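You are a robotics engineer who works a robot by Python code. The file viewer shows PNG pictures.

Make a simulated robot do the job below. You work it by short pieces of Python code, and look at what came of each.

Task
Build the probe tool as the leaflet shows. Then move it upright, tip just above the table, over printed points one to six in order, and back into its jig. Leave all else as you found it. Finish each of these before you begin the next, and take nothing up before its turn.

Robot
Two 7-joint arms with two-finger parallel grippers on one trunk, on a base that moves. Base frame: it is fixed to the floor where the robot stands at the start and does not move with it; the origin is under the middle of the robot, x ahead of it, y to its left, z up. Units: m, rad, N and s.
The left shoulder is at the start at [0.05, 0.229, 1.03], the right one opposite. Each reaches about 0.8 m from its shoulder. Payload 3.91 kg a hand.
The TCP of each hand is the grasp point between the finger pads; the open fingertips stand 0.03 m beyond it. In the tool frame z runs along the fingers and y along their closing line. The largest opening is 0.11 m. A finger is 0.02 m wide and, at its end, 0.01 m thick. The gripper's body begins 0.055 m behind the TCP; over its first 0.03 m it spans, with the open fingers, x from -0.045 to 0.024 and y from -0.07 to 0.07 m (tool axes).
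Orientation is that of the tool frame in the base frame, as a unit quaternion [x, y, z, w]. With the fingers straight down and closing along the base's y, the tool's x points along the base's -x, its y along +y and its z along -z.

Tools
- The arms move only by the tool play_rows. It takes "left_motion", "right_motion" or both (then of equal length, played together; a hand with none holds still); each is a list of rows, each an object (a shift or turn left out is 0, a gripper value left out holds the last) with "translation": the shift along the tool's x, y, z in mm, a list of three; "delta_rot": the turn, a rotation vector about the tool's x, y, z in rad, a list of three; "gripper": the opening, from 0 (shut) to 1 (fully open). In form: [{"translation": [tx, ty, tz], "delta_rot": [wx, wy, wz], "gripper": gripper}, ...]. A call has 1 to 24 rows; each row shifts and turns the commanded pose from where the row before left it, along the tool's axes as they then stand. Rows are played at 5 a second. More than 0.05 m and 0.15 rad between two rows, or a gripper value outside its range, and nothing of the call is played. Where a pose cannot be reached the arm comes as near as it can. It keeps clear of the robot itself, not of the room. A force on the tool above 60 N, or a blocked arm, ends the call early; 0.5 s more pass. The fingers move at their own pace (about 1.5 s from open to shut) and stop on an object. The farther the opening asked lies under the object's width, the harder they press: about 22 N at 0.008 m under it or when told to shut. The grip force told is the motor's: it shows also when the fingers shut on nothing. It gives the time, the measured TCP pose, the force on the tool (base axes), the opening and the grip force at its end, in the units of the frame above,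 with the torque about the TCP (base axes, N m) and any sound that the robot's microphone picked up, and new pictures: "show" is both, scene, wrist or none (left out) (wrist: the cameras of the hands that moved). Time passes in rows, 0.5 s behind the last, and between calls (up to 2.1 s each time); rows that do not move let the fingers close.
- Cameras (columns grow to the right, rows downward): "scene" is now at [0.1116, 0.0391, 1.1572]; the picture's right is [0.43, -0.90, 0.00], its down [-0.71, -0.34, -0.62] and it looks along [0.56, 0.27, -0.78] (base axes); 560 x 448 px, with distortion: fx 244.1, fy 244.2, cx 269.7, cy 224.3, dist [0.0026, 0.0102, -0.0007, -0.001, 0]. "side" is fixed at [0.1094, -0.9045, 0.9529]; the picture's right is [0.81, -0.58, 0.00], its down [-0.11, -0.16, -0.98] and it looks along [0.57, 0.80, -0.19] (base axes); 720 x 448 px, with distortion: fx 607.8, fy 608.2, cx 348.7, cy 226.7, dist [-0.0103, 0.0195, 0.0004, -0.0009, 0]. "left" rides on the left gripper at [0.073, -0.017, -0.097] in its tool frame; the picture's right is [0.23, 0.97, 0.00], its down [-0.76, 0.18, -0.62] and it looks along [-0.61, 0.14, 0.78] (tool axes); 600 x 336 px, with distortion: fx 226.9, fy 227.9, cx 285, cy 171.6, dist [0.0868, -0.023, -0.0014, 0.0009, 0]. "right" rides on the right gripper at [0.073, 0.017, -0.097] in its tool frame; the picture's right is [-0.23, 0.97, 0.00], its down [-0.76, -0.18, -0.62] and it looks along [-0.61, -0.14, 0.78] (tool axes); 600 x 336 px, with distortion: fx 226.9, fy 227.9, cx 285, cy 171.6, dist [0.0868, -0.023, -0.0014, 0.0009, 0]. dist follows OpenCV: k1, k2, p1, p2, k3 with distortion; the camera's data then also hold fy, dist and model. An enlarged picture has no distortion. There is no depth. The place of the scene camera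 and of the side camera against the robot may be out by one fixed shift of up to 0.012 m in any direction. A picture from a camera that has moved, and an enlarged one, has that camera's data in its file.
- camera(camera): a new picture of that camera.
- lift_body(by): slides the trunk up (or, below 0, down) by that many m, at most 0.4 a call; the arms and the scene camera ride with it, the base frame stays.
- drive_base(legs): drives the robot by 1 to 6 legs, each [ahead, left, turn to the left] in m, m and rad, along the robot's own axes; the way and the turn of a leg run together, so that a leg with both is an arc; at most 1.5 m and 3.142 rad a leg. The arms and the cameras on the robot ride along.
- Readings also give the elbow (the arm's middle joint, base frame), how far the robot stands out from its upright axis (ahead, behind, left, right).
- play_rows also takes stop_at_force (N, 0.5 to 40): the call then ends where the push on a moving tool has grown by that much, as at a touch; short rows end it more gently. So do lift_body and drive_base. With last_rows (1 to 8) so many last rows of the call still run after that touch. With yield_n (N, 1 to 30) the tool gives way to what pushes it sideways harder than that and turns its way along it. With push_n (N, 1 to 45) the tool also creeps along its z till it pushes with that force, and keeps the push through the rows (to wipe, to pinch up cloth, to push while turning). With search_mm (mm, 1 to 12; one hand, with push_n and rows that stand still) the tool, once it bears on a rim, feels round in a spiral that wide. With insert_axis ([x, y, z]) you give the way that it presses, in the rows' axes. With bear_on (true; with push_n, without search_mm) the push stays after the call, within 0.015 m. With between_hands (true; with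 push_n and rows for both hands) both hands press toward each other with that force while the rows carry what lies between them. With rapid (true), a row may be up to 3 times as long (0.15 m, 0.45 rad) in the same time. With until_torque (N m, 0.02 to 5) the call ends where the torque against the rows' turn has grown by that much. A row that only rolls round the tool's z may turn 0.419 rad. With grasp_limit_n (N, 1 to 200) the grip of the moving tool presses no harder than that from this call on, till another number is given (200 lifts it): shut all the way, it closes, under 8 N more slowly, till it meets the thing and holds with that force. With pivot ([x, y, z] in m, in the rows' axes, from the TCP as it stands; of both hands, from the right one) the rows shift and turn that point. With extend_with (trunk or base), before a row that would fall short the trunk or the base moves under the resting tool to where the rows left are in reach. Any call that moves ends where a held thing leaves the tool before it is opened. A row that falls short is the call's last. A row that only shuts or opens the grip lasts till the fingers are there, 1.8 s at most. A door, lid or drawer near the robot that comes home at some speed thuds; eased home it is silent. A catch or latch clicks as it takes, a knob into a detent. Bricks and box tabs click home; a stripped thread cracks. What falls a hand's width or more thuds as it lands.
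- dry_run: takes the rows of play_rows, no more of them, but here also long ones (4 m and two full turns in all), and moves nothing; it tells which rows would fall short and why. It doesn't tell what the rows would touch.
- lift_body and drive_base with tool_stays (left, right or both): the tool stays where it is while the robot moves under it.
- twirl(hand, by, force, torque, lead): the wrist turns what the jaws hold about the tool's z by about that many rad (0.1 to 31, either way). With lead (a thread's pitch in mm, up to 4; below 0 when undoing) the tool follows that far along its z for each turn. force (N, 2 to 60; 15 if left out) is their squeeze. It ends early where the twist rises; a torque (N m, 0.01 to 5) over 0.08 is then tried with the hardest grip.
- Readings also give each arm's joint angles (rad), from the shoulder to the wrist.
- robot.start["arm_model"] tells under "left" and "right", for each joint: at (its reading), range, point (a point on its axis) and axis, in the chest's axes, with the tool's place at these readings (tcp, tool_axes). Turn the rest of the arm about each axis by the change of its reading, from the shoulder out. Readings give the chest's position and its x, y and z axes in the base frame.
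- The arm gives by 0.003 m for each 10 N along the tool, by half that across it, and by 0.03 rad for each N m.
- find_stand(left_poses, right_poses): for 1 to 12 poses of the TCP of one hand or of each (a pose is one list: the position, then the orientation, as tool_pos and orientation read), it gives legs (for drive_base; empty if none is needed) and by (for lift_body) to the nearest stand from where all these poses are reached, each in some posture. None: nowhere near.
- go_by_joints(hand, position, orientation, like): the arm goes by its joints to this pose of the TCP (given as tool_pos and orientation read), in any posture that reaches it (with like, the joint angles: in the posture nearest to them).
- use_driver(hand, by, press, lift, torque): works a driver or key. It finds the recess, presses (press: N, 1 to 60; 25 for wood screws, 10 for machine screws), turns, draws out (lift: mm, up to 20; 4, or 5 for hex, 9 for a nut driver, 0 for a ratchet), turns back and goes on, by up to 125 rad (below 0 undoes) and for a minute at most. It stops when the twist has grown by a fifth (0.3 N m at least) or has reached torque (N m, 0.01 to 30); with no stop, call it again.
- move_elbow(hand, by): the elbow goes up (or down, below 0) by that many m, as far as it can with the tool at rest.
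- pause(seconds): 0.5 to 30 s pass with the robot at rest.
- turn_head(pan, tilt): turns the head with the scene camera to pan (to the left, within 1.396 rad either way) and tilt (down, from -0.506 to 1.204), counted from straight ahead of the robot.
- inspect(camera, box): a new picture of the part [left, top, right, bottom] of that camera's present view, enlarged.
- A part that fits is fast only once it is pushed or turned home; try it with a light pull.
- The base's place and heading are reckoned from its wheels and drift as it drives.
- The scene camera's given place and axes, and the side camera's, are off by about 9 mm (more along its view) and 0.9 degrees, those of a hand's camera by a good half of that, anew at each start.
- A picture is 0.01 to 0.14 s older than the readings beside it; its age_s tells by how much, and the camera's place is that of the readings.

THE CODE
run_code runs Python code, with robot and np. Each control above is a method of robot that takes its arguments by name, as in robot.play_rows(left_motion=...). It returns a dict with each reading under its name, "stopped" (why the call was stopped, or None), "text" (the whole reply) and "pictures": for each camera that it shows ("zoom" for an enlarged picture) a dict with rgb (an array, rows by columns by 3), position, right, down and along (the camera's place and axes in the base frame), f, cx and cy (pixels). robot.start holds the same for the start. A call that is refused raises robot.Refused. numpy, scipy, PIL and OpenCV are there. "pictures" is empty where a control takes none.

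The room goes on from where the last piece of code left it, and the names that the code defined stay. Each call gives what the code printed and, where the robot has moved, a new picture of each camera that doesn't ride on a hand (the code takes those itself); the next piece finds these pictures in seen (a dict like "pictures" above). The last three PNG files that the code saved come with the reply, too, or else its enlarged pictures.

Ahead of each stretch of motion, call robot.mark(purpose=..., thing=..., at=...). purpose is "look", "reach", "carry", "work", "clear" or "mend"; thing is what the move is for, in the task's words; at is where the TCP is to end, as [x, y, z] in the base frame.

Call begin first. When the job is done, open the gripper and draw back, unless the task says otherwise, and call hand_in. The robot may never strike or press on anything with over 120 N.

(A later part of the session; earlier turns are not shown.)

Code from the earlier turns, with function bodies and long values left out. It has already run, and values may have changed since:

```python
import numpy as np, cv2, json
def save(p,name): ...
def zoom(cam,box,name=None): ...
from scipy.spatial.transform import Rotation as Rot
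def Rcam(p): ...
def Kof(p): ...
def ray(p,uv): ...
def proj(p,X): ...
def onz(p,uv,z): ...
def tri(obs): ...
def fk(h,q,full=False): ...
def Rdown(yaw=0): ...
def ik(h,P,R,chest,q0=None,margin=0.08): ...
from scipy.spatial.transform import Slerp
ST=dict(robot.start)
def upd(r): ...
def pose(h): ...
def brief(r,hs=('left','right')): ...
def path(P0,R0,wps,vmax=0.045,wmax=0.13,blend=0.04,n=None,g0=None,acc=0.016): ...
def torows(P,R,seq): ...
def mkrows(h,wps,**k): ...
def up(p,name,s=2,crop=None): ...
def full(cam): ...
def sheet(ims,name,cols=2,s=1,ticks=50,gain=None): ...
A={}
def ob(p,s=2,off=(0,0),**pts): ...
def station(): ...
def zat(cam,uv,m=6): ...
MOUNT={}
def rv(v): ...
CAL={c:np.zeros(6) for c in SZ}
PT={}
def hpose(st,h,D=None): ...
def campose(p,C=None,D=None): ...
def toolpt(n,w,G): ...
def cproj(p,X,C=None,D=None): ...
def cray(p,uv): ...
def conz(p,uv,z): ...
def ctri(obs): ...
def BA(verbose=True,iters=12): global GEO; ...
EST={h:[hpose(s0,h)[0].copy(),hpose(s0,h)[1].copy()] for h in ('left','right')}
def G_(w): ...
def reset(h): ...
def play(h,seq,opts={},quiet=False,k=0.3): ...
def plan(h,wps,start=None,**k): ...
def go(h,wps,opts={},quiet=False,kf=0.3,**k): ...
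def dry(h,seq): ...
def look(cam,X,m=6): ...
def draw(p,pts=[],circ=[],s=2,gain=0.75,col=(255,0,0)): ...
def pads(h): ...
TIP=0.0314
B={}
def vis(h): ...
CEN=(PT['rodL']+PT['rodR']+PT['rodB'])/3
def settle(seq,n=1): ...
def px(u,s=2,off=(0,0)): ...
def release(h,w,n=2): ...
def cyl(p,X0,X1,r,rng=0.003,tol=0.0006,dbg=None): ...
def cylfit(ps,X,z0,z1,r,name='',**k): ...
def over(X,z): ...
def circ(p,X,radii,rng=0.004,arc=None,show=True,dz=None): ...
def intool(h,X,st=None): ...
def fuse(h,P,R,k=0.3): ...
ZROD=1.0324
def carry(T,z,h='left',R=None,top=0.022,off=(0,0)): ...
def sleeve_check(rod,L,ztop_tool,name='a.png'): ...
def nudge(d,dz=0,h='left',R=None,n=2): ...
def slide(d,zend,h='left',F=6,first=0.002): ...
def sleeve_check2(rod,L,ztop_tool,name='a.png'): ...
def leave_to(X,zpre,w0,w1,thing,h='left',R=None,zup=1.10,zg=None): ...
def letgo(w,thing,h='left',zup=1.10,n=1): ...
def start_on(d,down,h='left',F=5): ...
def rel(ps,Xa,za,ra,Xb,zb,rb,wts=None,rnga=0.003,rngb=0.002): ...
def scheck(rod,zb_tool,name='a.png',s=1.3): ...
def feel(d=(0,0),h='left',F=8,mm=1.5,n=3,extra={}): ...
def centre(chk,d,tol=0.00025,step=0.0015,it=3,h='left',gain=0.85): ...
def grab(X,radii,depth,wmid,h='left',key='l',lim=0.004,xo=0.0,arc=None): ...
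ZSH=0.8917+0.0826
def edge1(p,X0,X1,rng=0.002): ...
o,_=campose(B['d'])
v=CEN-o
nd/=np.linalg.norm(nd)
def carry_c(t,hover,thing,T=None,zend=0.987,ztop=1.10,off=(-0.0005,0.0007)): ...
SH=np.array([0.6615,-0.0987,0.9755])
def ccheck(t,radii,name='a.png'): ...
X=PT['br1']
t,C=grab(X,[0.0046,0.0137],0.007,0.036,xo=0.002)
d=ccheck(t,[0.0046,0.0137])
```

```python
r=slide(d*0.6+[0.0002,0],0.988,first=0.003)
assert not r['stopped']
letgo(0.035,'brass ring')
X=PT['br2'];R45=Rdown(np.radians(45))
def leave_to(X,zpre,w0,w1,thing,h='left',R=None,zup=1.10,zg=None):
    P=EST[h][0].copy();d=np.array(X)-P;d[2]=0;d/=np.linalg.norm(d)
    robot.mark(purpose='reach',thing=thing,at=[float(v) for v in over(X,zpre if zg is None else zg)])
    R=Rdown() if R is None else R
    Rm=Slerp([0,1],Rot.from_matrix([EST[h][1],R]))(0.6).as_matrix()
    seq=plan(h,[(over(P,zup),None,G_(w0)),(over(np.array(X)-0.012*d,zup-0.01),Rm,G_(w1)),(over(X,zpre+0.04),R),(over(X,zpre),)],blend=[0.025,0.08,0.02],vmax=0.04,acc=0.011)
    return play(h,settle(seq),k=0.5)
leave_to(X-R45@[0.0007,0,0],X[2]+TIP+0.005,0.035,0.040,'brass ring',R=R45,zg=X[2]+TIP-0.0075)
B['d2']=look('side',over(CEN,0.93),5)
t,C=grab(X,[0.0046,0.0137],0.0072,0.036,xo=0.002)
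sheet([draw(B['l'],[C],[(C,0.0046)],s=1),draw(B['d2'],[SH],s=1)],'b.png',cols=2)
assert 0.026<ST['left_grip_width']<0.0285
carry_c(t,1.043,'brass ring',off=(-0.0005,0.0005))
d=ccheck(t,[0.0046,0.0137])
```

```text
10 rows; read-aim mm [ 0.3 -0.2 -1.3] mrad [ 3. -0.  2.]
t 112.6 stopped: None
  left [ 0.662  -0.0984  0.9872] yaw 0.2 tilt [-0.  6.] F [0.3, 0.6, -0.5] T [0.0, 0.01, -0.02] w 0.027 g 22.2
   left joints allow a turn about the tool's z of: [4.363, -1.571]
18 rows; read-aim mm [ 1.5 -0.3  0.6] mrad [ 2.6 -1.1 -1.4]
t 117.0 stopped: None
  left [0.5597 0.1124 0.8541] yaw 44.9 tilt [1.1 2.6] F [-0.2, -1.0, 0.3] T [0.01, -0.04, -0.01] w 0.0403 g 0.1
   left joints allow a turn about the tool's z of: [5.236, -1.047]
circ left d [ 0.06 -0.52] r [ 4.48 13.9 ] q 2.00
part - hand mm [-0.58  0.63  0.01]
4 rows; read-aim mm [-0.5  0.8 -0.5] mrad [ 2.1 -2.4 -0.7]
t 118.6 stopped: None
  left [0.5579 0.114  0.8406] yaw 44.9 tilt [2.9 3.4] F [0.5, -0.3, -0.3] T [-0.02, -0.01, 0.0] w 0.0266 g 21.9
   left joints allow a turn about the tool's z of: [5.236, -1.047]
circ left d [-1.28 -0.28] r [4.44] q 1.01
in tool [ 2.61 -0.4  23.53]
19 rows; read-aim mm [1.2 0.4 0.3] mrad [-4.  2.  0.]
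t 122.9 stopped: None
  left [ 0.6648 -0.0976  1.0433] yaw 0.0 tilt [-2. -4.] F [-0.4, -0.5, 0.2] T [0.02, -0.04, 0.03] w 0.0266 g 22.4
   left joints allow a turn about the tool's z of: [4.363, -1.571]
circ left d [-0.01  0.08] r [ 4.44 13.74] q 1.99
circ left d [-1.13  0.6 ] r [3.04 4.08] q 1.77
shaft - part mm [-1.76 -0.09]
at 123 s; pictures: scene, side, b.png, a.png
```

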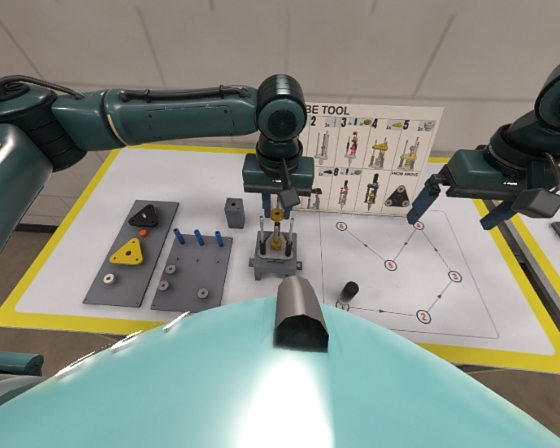

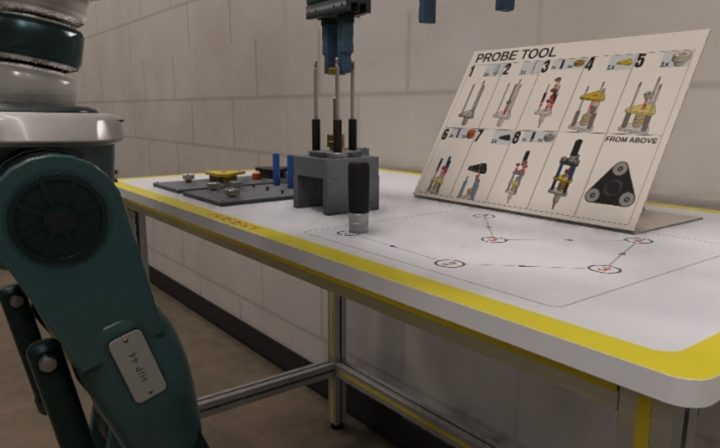

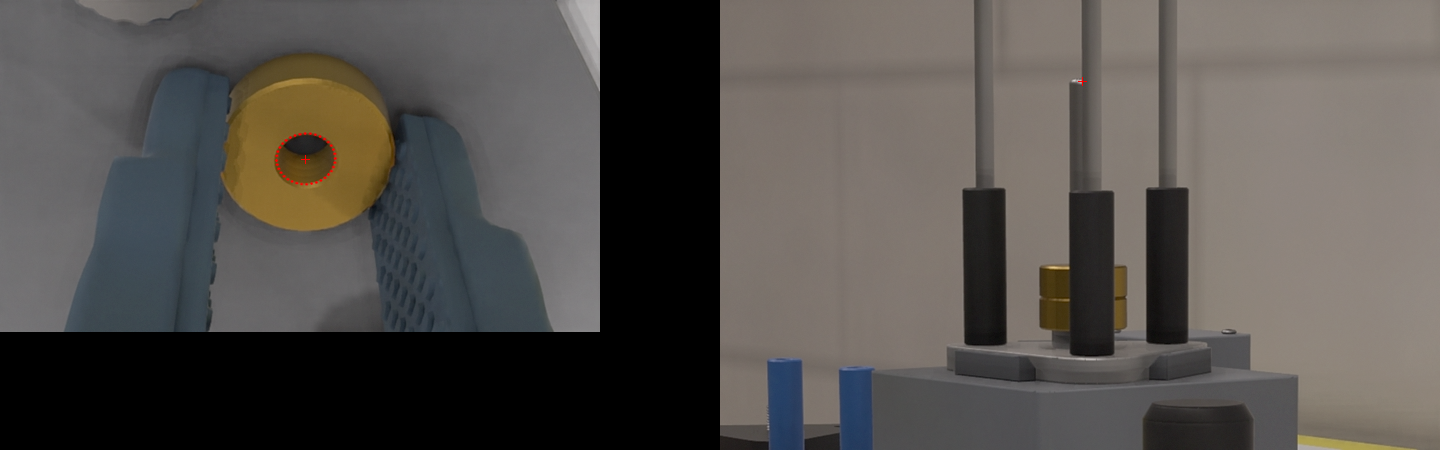

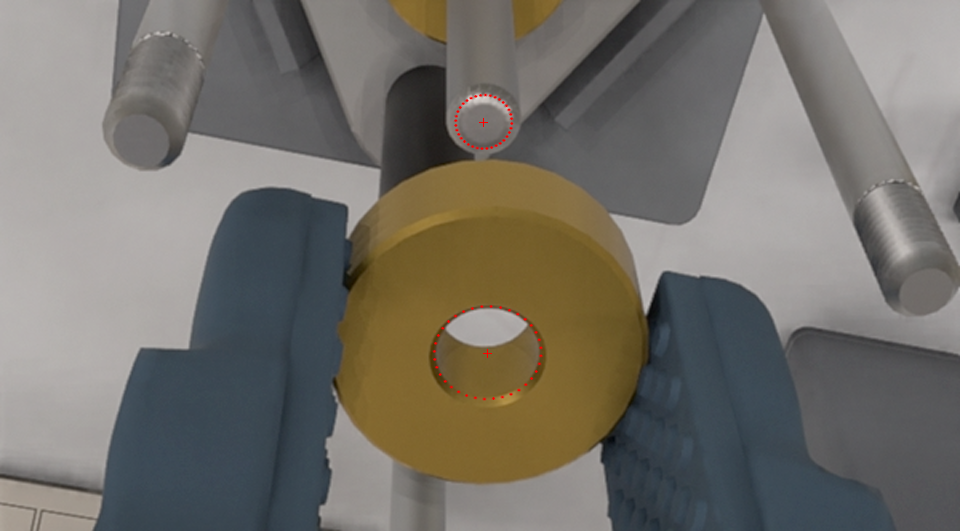

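```python
r=slide(d*0.85+[0.0002,0],0.988,first=0.004)
assert not r['stopped']
def tripose(Ls):
    Ls=np.array(Ls);c=Ls.mean(0);a=[np.arctan2(*(p-c)[1::-1])-np.radians(k) for p,k in zip(Ls,(120,240,0))]
    return c,np.angle(np.mean(np.exp(1j*np.array(a)))),np.linalg.norm((Ls-c)[:,:2],axis=1)
yc,ya,yr=tripose([PT[k] for k in ('yL','yR','yB')]);rc,ra,rr=tripose([PT[k] for k in ('rodL','rodR','rodB')]);print(yc,np.degrees(ya),yr,rc,np.degrees(ra),rr)
print([circ(A['s_tray2'],PT[k],[0.012],arc=[(a-40,a+40)],rng=0.0002) for k,a in (('yL',121),('yR',241),('yB',1))])
letgo(0.035,'brass ring')
Ry=Rdown(ya+np.radians(30));X=yc+Ry@[0,0.0085,0]
leave_to(X,X[2]+TIP+0.012,0.035,0.095,'yellow plate',R=Ry,zg=X[2]+TIP-0.0065)
B['d2']=look('side',over(CEN,0.93),5)
B['l']=look('left',yc,2.2)
H=[circ(B['l'],PT[k],[0.0035],rng=0.003) for k in ('yL','yR','yB')];c,a,rr_=tripose(H);print(c,np.degrees(a),rr_,intool('left',c)*1e3)
sheet([draw(B['l'],H+pads('left'),[(h,0.012) for h in H],s=1.5),draw(B['d2'],[SH],s=1)],'b.png',cols=2)
```

```text
10 rows; read-aim mm [1.2 0.7 0.4] mrad [-2.  3.  2.]
t 126.0 stopped: None
  left [ 0.6641 -0.0972  0.9882] yaw 0.1 tilt [-4. -4.] F [0.2, 0.2, -0.3] T [0.0, 0.0, 0.01] w 0.0266 g 22.0
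   left joints allow a turn about the tool's z of: [4.363, -1.571]
[0.6421 0.2901 0.8271] 1.2351111837940447 [0.034  0.034  0.0339] [ 0.6609 -0.0992  1.0324] 1.5131011367811988 [0.0338 0.034  0.034 ]
circ scene d [-0.4   0.58] r [12.28] q 1.17
circ scene d [-0.3  -0.54] r [12.2] q 1.25
circ scene d [ 0.6  -0.34] r [12.44] q 1.26
[array([0.6241, 0.3197, 0.8271]), array([0.6255, 0.2598, 0.8271]), array([0.6766, 0.2905, 0.8272])]
22 rows; read-aim mm [-0.7 -0.7  0.2] mrad [0.  0.  1.6]
t 131.6 stopped: None
  left [0.637  0.2967 0.8707] yaw 31.3 tilt [0. 0.] F [0.3, 0.2, 0.1] T [-0.02, -0.04, 0.02] w 0.0954 g 0.0
   left joints allow a turn about the tool's z of: [4.014, -1.92]
circ left d [-0.45 -0.88] r [3.22] q 1.38
circ left d [-0.33 -0.47] r [3.22] q 1.40
circ left d [-0.6  -0.63] r [3.18] q 1.41
[0.6416 0.2894 0.8271] 1.3261956728069288 [0.0338 0.0337 0.0338] [-0.1926 -8.6272 43.5569]
at 132 s; pictures: scene, side, b.png
```

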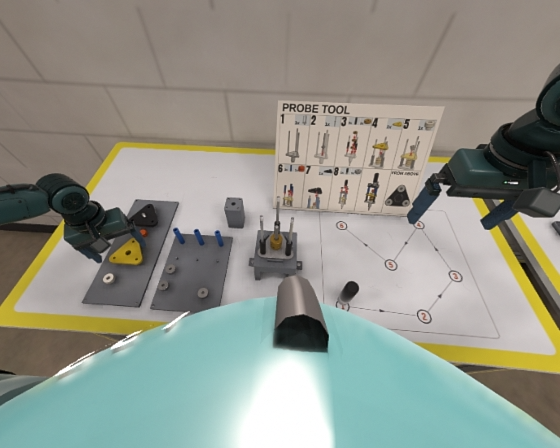

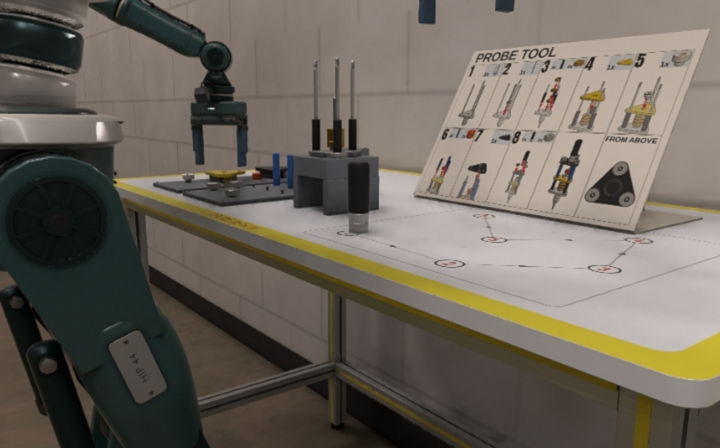

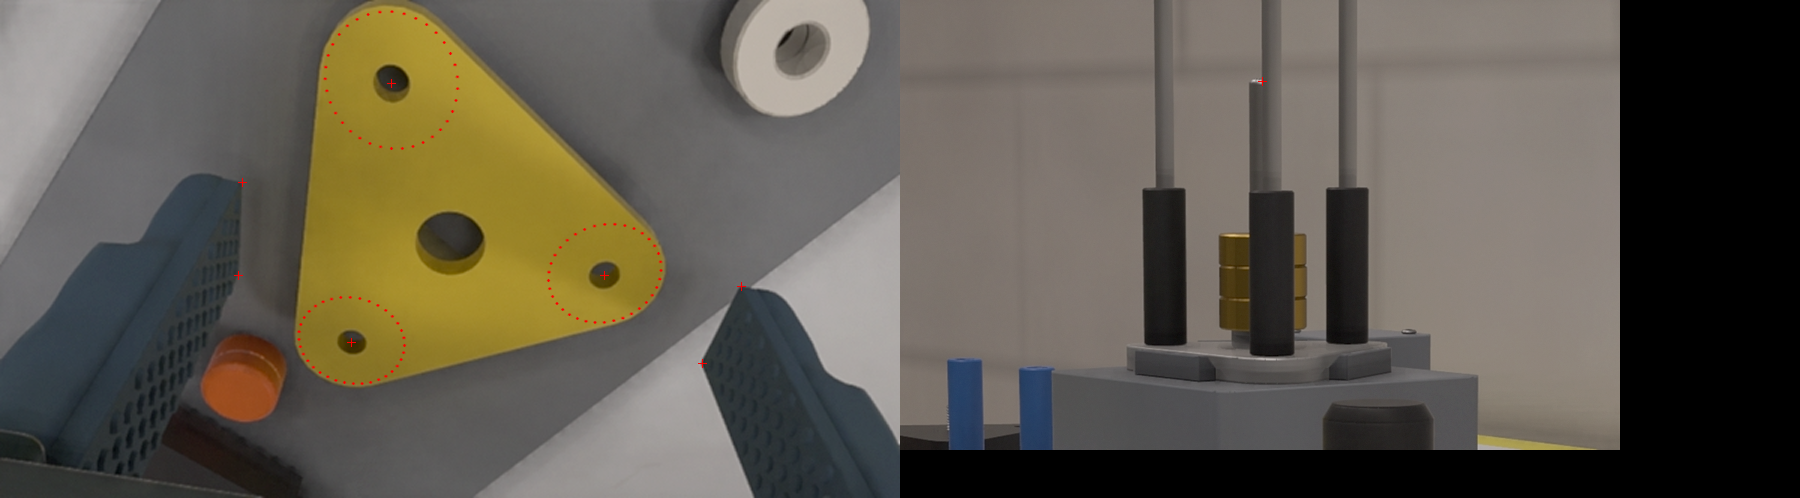

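```python
P=EST['left'][0];E=over(P,yc[2]+TIP-0.0075)
seq=plan('left',[(E,None,G_(0.086))],vmax=0.012,acc=0.005)
play('left',seq+[(seq[-1][0],seq[-1][1],0.0)],k=0.5)
def holes(guess,rng=0.002,rad=0.0032,m=5,keys='LRB'):
    out=[]
    for k,g in zip(keys,guess):
        B['h'+k]=look('left',g,m);out.append(circ(B['h'+k],g,[rad],rng=rng))
    return out
H=holes([PT[k] for k in ('yL','yR','yB')],0.003);HT=[intool('left',h) for h in H];print(np.array(HT)*1e3);c,a,rr_=tripose(H);print(c,np.degrees(a),rr_)
B['d']=look('side',yc)
sheet([draw(B['h'+k],[h],[(h,0.0032)],s=0.8) for k,h in zip('LRB',H)]+[draw(B['d'],pads('left'),s=0.66)],'b.png',cols=2)
```

```text
5 rows; read-aim mm [ 0.6 -0.3  0.2] mrad [ 0.5 -1.9 -1.1]
t 133.7 stopped: None
  left [0.638  0.2967 0.8512] yaw 31.2 tilt [1.9 0.5] F [2.5, -2.0, 0.2] T [0.03, 0.01, 0.01] w 0.076 g 21.6
   left joints allow a turn about the tool's z of: [4.014, -1.92]
circ left d [ 0.02 -1.34] r [3.32] q 1.19
circ left d [ 0.04 -0.82] r [3.32] q 1.13
circ left d [-0.21 -1.07] r [3.32] q 1.20
[[  0.631   25.0344  24.0575]
 [ 29.7592 -25.4963  24.0098]
 [-28.7174 -25.5314  24.1144]]
[0.6421 0.289  0.8271] 1.2590023346397756 [0.0337 0.0337 0.0338]
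at 134 s; pictures: scene, side, b.png
```

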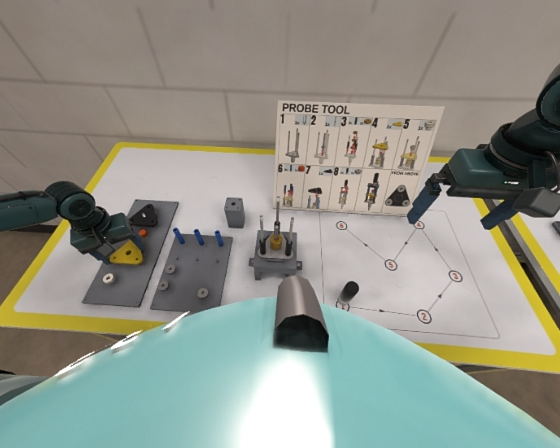

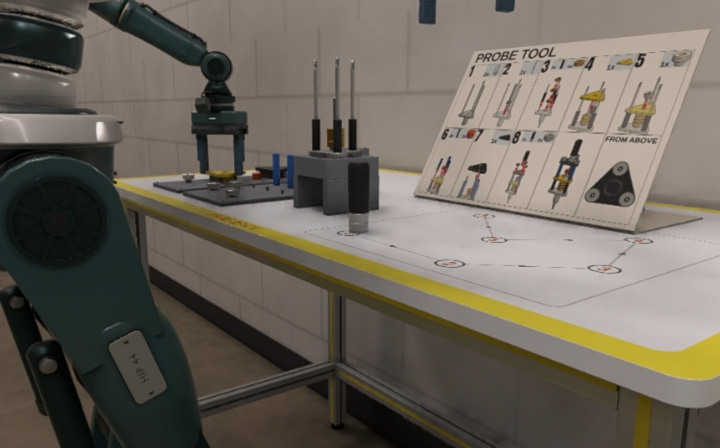

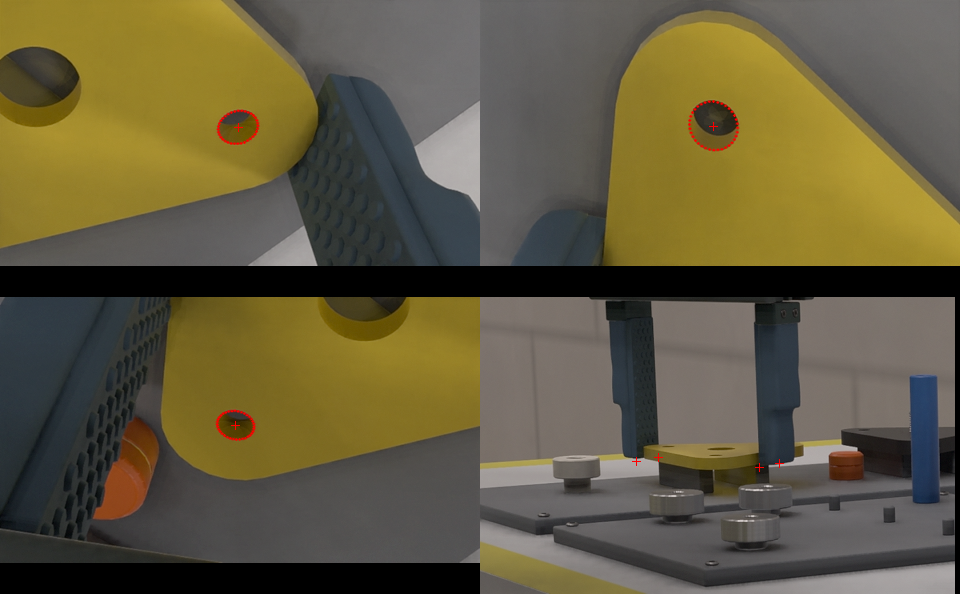

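```python
def plate_pose(rng=0.002,rad=0.0032):
    """holes in the tool frame, with the depth set by the 34 mm pitch radius"""
    P,R,_=hpose(station(),'left');H=holes([P+R@h for h in HT],rng,rad);o=campose(B['hL'])[0];s=0.03397/tripose(H)[2].mean();H=[o+(h-o)*s for h in H]
    return H,[intool('left',h) for h in H]
P=EST['left'][0].copy();R=pose('left')[1]
o=campose(B['hL'])[0];s_=0.03397/rr_.mean();HT=[intool('left',o+(h-o)*s_) for h in H];ct=np.mean(HT,0);print(ct*1e3)
Rp=Rdown(ra+np.radians(30));E=over(rc,ZROD+0.004+ct[2]+0.006)-Rp@[ct[0],ct[1],0]+[-0.0005,0.0005,0]
robot.mark(purpose='carry',thing='yellow plate',at=[float(v) for v in over(E,0.985)])
seq=plan('left',[(P+[0,0,0.05],),(over(P+[0,-0.03,0],1.095),Rp),(over(E,1.095),),(E,)],blend=[0.02,0.1,0.022],vmax=0.04,acc=0.008)
play('left',settle(seq),k=0.5)
H,HT=plate_pose();print(np.array(HT)*1e3);c,a,_=tripose(H);print('plate by reading',c,np.degrees(a))
B['s']=look('scene',over(rc,1.03),5);B['d']=look('side',over(rc,1.035),6);B['l']=look('left',over(rc,1.0),1.8)
rods=[PT['rod'+k] for k in 'LRB']
sheet([draw(B['s'],H+rods,s=1.4),draw(B['d'],H+rods,s=1.2),draw(B['l'],H+rods,s=1.3)],'b.png',cols=2)
```

```text
[ 0.0381 -8.5827 24.94  ]
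21 rows; read-aim mm [ 1.   1.1 -0.6] mrad [3.8 1.1 4.9]
t 138.4 stopped: None
  left [ 0.6569 -0.0902  1.0667] yaw 31.8 tilt [-1.1  3.8] F [0.5, -0.1, -0.1] T [-0.02, -0.01, 0.0] w 0.076 g 22.5
   left joints allow a turn about the tool's z of: [4.887, -1.047]
circ left d [-0.01  0.  ] r [3.36] q 1.12
circ left d [ 0.02 -0.01] r [3.36] q 1.17
circ left d [-0.04 -0.02] r [3.36] q 1.17
[[  0.0943  25.3772  24.9814]
 [ 29.4197 -25.5552  24.9333]
 [-29.4373 -25.5674  25.0387]]
plate by reading [ 0.6614 -0.0974  1.0417] 1.8485679025602546
at 138 s; pictures: scene, side, b.png
```

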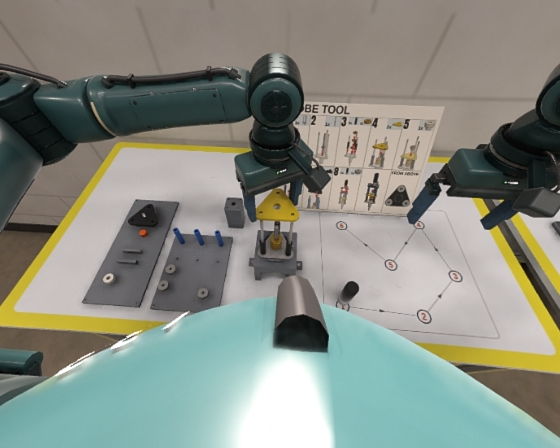

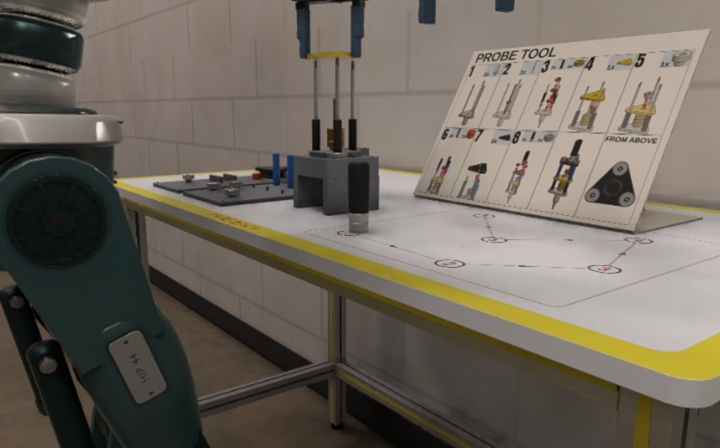

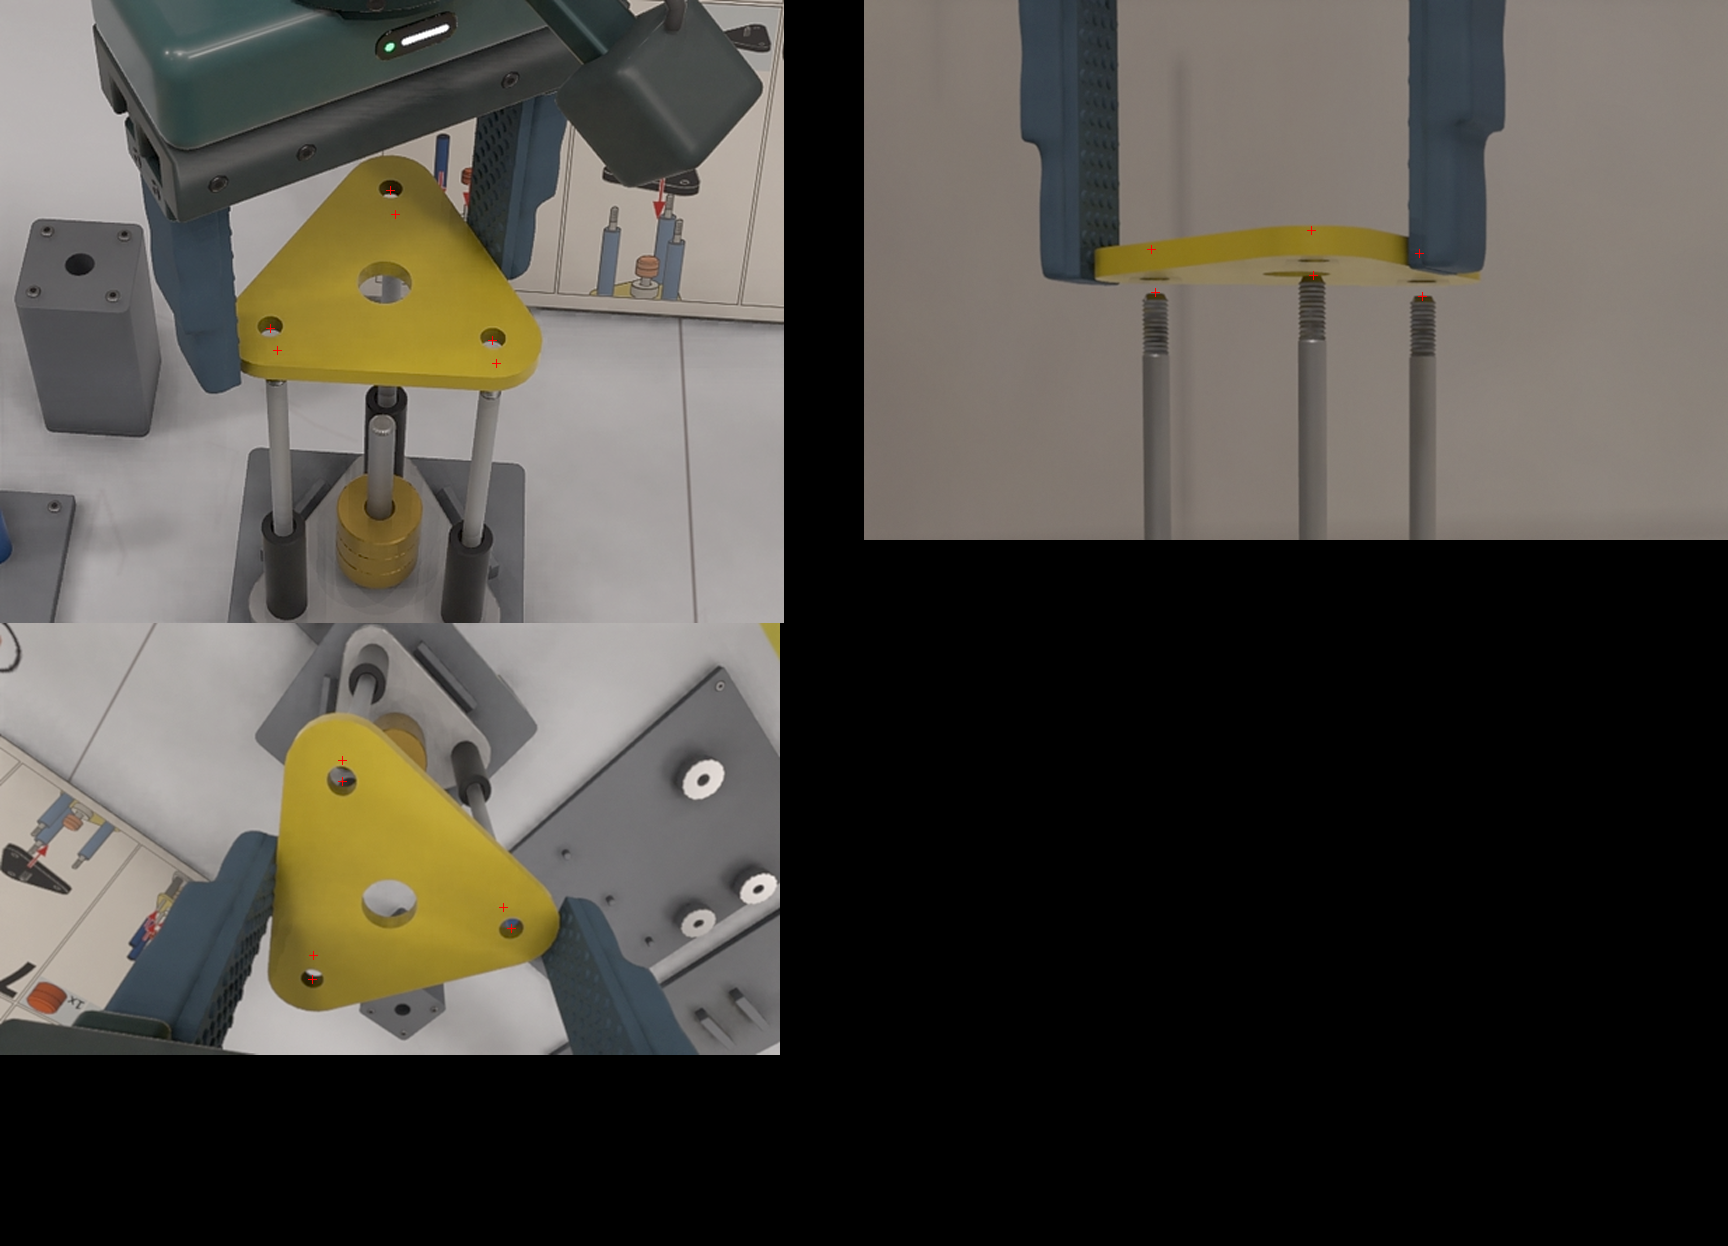

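```python
def platefit(th,name='b.png',zr=(0.99,1.012)):
    """offset (dx,dy,dyaw) that takes the held plate's holes onto the rods"""
    P,R,_=hpose(station(),'left');H=[P+R@h for h in HT];zc=np.mean(H,0)[2]
    B['s']=look('scene',over(rc,zc-0.012),6);B['d']=look('side',over(rc,zc-0.008),6)
    Hs=[circ(B['s'],h,[0.0033],rng=0.003) for h in H];c,a,r_=tripose(Hs);print('scene holes',c,np.degrees(a),r_)
    for k in 'LR':
        n,d,r1,q=cyl(B['s'],over(PT['rod'+k],zr[0]),over(PT['rod'+k],zr[1]),0.003,rng=0.0015);print(' scene rod',k,n.round(2),round(d*1e3,2),round(r1*1e3,2))
    for k in 'LRB':
        n,d,r1,q=cyl(B['d'],over(PT['rod'+k],zr[0]),over(PT['rod'+k],zr[1]),0.003,rng=0.0015);print(' side rod',k,round(d*1e3,2),round(r1*1e3,2))
    sheet([draw(B['d'],[],[(h-[0,0,th],0.0033) for h in Hs],s=2)[200:600,300:1140]],name,cols=1)
    return Hs
Hs=platefit(0.006)
```

```text
circ scene d [0.6  0.03] r [3.3] q 1.31
circ scene d [ 0.55 -0.1 ] r [3.3] q 1.36
circ scene d [ 0.67 -0.13] r [3.26] q 1.37
scene holes [ 0.662  -0.0975  1.0417] 1.7672499726247637 [0.034  0.034  0.0341]
 scene rod L [-0.15  0.99  0.  ] 0.72 2.92
 scene rod R [ 0.06  1.   -0.  ] 0.7 2.95
 side rod L 0.12 2.92
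 side rod R 0.25 2.95
 side rod B -0.08 2.92
at 138 s; pictures: b.png
```

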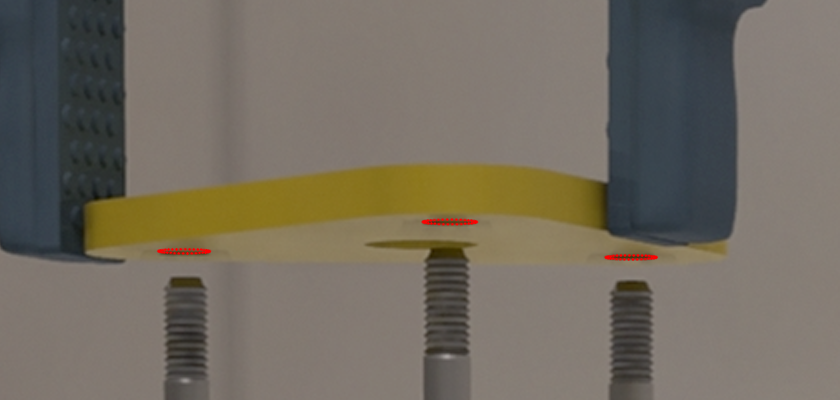

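```python
def adjust(d,dyaw,down,F=5,pre=0.001):
    P,R=EST['left'];ct=np.mean(HT,0);C=P+R@ct;R1=Rot.from_euler('z',dyaw).as_matrix()@R;P1=C+[d[0],d[1],0]-R1@ct
    seq=[((P+P1)/2+[0,0,-pre*0.4],R1,None),(P1+[0,0,-pre],R1,None)];n=int(np.ceil((down-pre)/0.003))
    seq+=[(P1+[0,0,-pre-(down-pre)*(i+1)/n],R1,None) for i in range(n)]
    return play('left',seq,dict(stop_at_force=F),k=0)
r=adjust([-0.0007,-0.0011],-0.006,0.0125)
def rodsinholes(name='b.png',rad=0.0033):
    H,_=plate_pose(rad=rad) if False else (None,None)
    P,R,_=hpose(station(),'left');H=[P+R@h for h in HT];T=[];ims=[]
    for k,h in zip('LRB',H):
        p=look('left',over(h,(h[2]+ZROD)/2),6);B['h'+k]=p;T.append(circ(p,over(h,ZROD),[0.0018],rng=0.0025));ims.append(draw(p,[],[(h,rad),(T[-1],0.0018)],s=1.5)[100:400,300:600])
    print('rod - hole mm',((np.array(T)-H)[:,:2]*1e3).round(2).tolist());c,a,r_=tripose(T);c2,a2,_=tripose(H)
    print('shift',((c-c2)[:2]*1e3).round(2),'twist mrad %.1f'%((a-a2)*1e3),'pitch r',r_.mean())
    B['d']=look('side',over(rc,H[0][2]),6);ims.append(draw(B['d'],s=1)[75:375,150:570]);sheet(ims,name,cols=4)
    return (c-c2)[:2],a-a2
d,da=rodsinholes()
```

```text
6 rows; read-aim mm [-0.2  0.2  0.9] mrad [ 1.9  0.5 -1.7]
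t 140.0 stopped: None
  left [ 0.6555 -0.0916  1.0554] yaw 31.2 tilt [-1.1  3.9] F [-0.1, 0.0, 0.7] T [-0.02, -0.02, 0.05] w 0.076 g 21.8
   left joints allow a turn about the tool's z of: [4.887, -1.047]
circ left d [-1.95 -2.08] r [1.8] q 0.79
circ left d [-1.57 -1.6 ] r [1.8] q 0.70
circ left d [0.47 0.5 ] r [2.] q 1.10
rod - hole mm [[-1.95, -2.08], [-1.57, -1.6], [0.47, 0.5]]
shift [-1.02 -1.06] twist mrad 25.3 pitch r 0.03461462206837271
at 140 s; pictures: scene, side, b.png
```

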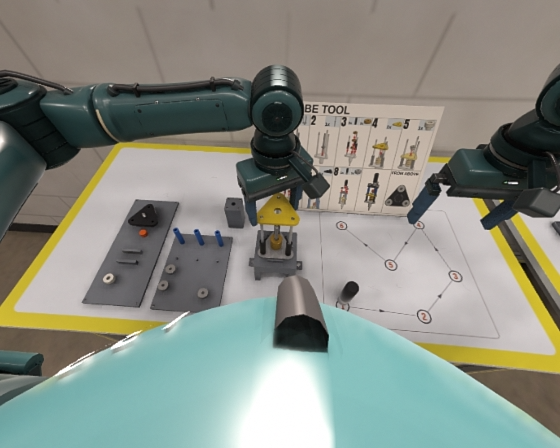

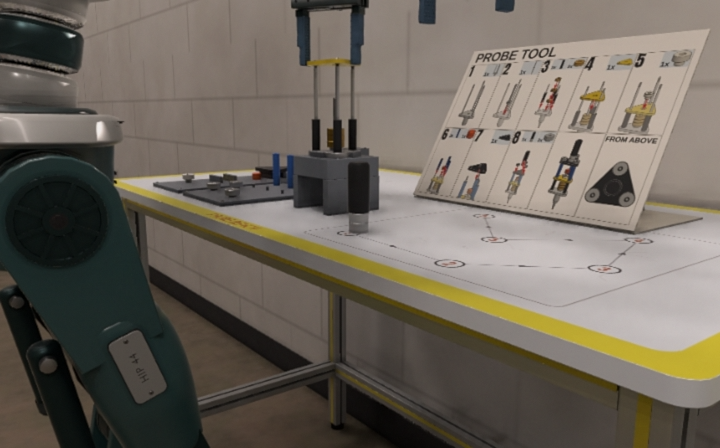

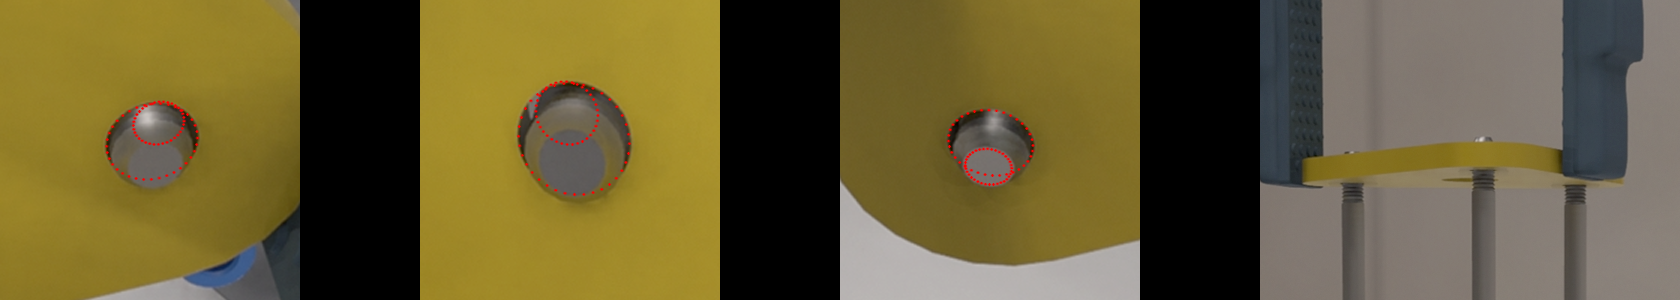

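```python
P,R,_=hpose(station(),'left');H=[P+R@h for h in HT]
T=[circ(B['h'+k],over(h,ZROD)+[0.0004,0.0003,0],[0.002],rng=0.0006) for k,h in zip('LRB',H)]
print('rod - hole mm',((np.array(T)-H)*1e3).round(2).tolist());c,a,r_=tripose(T);c2,a2,_=tripose(H)
print('shift',((c-c2)[:2]*1e3).round(2),'twist mrad %.1f'%((a-a2)*1e3),'pitch r',r_.mean())
for k,h in zip('LRB',H): print(k,[np.round(v*1e3,2) for v in cyl(B['d'],over(PT['rod'+k],1.0),over(PT['rod'+k],1.015),0.003,rng=0.001)[1:3]])
o,_=campose(B['d'])
print('plate top at R', edge1(B['d'],H[1]-0.010*np.array([0.55,0.83,0])-0.004*nd,H[1]-0.010*np.array([0.55,0.83,0])-0.0065*nd,0.002))
```

```text
circ left d [0.16 0.31] r [2.] q 0.80
circ left d [0.1 0.2] r [2.] q 0.80
circ left d [0.07 0.2 ] r [2.] q 1.10
rod - hole mm [[0.56, 0.61, 1.88], [0.5, 0.5, 2.06], [0.47, 0.5, 2.11]]
shift [0.51 0.54] twist mrad -1.1 pitch r 0.03398097236712499
L [np.float64(0.2), np.float64(2.95)]
R [np.float64(0.22), np.float64(2.92)]
B [np.float64(0.02), np.float64(2.92)]
plate top at R (array([-0.0436, -0.0643,  0.997 ]), np.float64(-3.469446951953614e-18))
at 140 s; pictures: none, as the robot has not moved
```

```python
P,R=EST['left'];P1=P+[0.00045,0.00045,-0.001];dzr=P[2]-pose('left')[0][2]
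seq=[(P1,R,None),(P1-[0,0,0.002],R,None),(P1-[0,0,0.004],R,None),(P1-[0,0,0.006],R,None)]
seq+=plan('left',[(over(P1,0.9835+dzr),)],start=(seq[-1][0],R,None),vmax=0.01,acc=0.003)
r=play('left',seq,dict(stop_at_force=7),k=0)
B['d']=look('side',over(CEN,0.98),4);sheet([draw(B['d'],s=1)],'b.png',cols=1)
```

```text
14 rows; read-aim mm [-0.5 -0.4  0.3] mrad [ 1.9  0.5 -1.7]
t 144.0 stopped: None
  left [ 0.6557 -0.0918  0.9829] yaw 31.2 tilt [-1.1  3.9] F [-1.2, -0.4, 0.1] T [-0.01, 0.03, 0.01] w 0.076 g 22.1
   left joints allow a turn about the tool's z of: [4.887, -1.047]
at 144 s; pictures: scene, side, b.png
```

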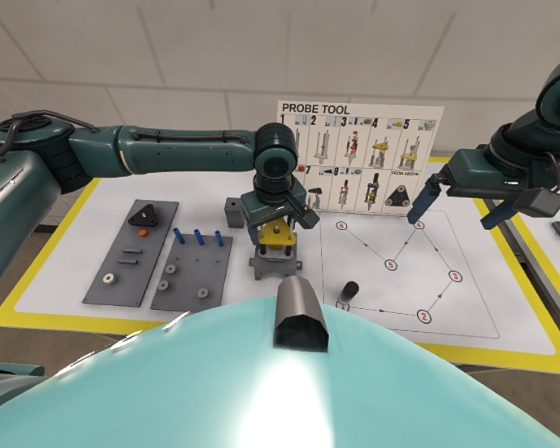

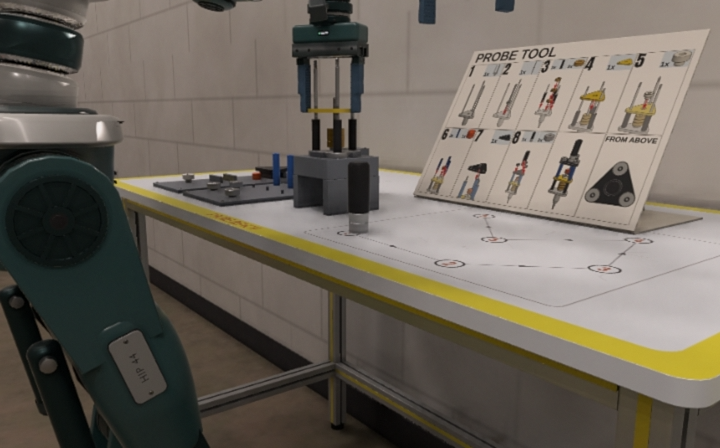

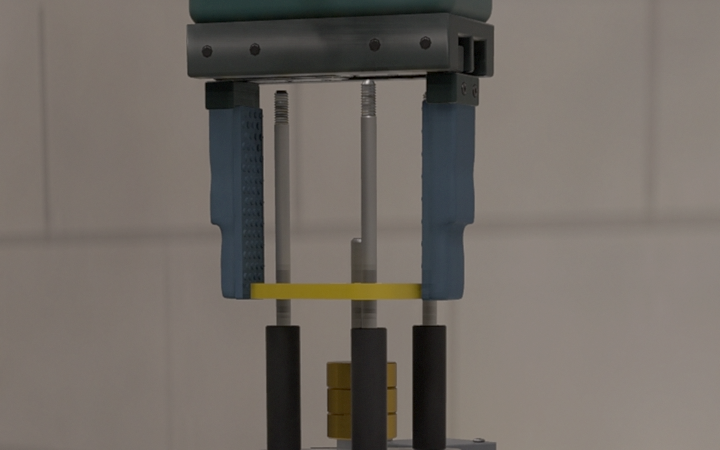

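```python
letgo(0.088,'yellow plate',n=2)
B['d2']=look('side',over(CEN,0.94),5)
X=PT['bush']
leave_to(X+[0.0012,-0.0005,0],X[2]+TIP+0.006,0.088,0.04,'white bush',zg=X[2]+TIP-0.006)
B['d3']=look('side',over(CEN,0.94),5)
B['l']=look('left',X,5);C=circ(B['l'],X,[0.0045,0.012]);print(intool('left',C)*1e3)
B['d']=look('side',X)
sheet([draw(B['l'],[C],[(C,0.0045),(C,0.012)],s=1),draw(B['d'],[X]+pads('left'),s=1),draw(B['d2'],s=1),draw(B['d3'],s=1)],'b.png',cols=2)
```

```text
23 rows; read-aim mm [ 0.3  0.9 -0.8] mrad [2. 2. 0.]
t 149.7 stopped: None
  left [0.5722 0.3108 0.8616] yaw -0.0 tilt [-2.  2.] F [0.3, -0.2, 0.8] T [0.02, 0.0, -0.03] w 0.0404 g 0.1
   left joints allow a turn about the tool's z of: [3.491, -2.443]
circ left d [-1.93  0.74] r [ 4.42 11.84] q 1.81
[ 3.3736  0.2465 36.6208]
at 150 s; pictures: scene, side, b.png
```

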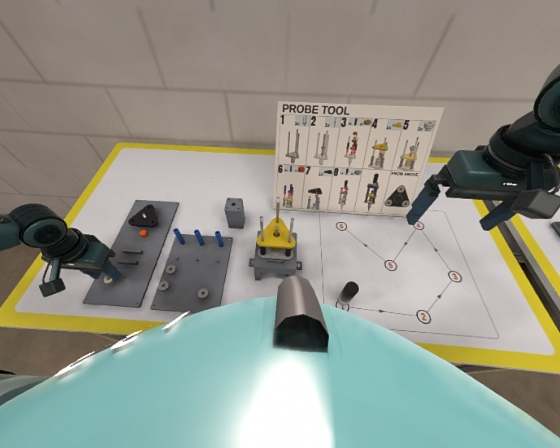

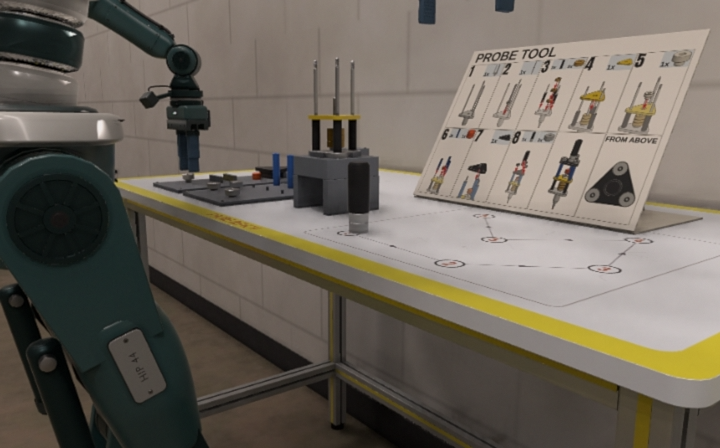

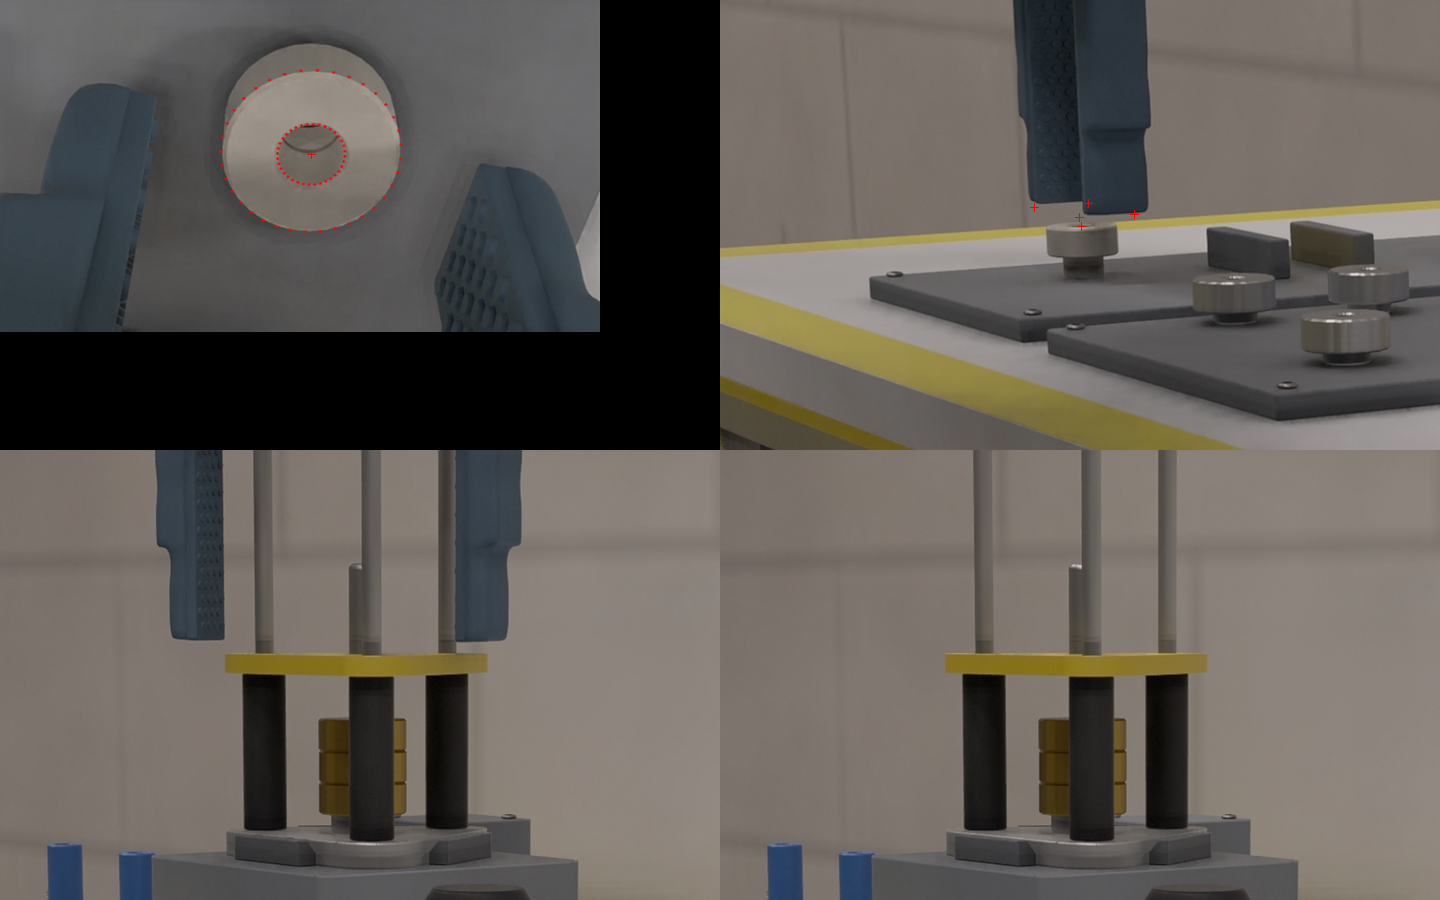

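```python
t,C=grab(X,[0.0044,0.0118],0.0068,0.033,xo=0.0027)
B['d']=look('side',X)
sheet([draw(B['l'],[C],[(C,0.0044)],s=1),draw(B['d'],[X]+pads('left'),s=1)],'b.png',cols=2)
assert 0.022<ST['left_grip_width']<0.0245
o_=MOUNT['left'][0]+CAL['left'][:3]; t=o_+(t-o_)*(t[2]+0.0011-o_[2])/(t[2]-o_[2]);print(t)
carry_c(t,1.052,'white bush',off=(-0.0008,0.0005),zend=0.984)
d=ccheck(t,[0.0044,0.0118])
```

```text
circ left d [-1.96  0.73] r [ 4.44 11.84] q 1.88
part - hand mm [-0.7   0.24 -0.01]
4 rows; read-aim mm [-0.9 -1.2 -1. ] mrad [1. 1. 0.]
t 151.1 stopped: None
  left [0.5704 0.3094 0.8488] yaw -0.0 tilt [-2.  2.] F [0.3, -0.9, 0.6] T [0.01, 0.02, 0.0] w 0.0225 g 21.8
   left joints allow a turn about the tool's z of: [3.491, -2.443]
circ left d [-2.67 -1.43] r [4.52] q 0.62
in tool [ 2.34 -0.5  23.82]
[ 0.0017 -0.0003  0.0249]
23 rows; read-aim mm [-1.5  0.4  0.8] mrad [-6.  0.  2.]
t 156.1 stopped: None
  left [ 0.6609 -0.0976  1.0528] yaw 0.1 tilt [ 0. -6.] F [0.5, 0.4, -0.2] T [0.0, 0.03, -0.02] w 0.0225 g 22.1
   left joints allow a turn about the tool's z of: [4.363, -1.571]
circ left d [0.1  0.07] r [ 4.48 11.8 ] q 1.77
circ left d [-0.95  0.51] r [3.48 4.04] q 1.85
shaft - part mm [ 1.25 -0.18]
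at 156 s; pictures: scene, side, b.png, a.png
```

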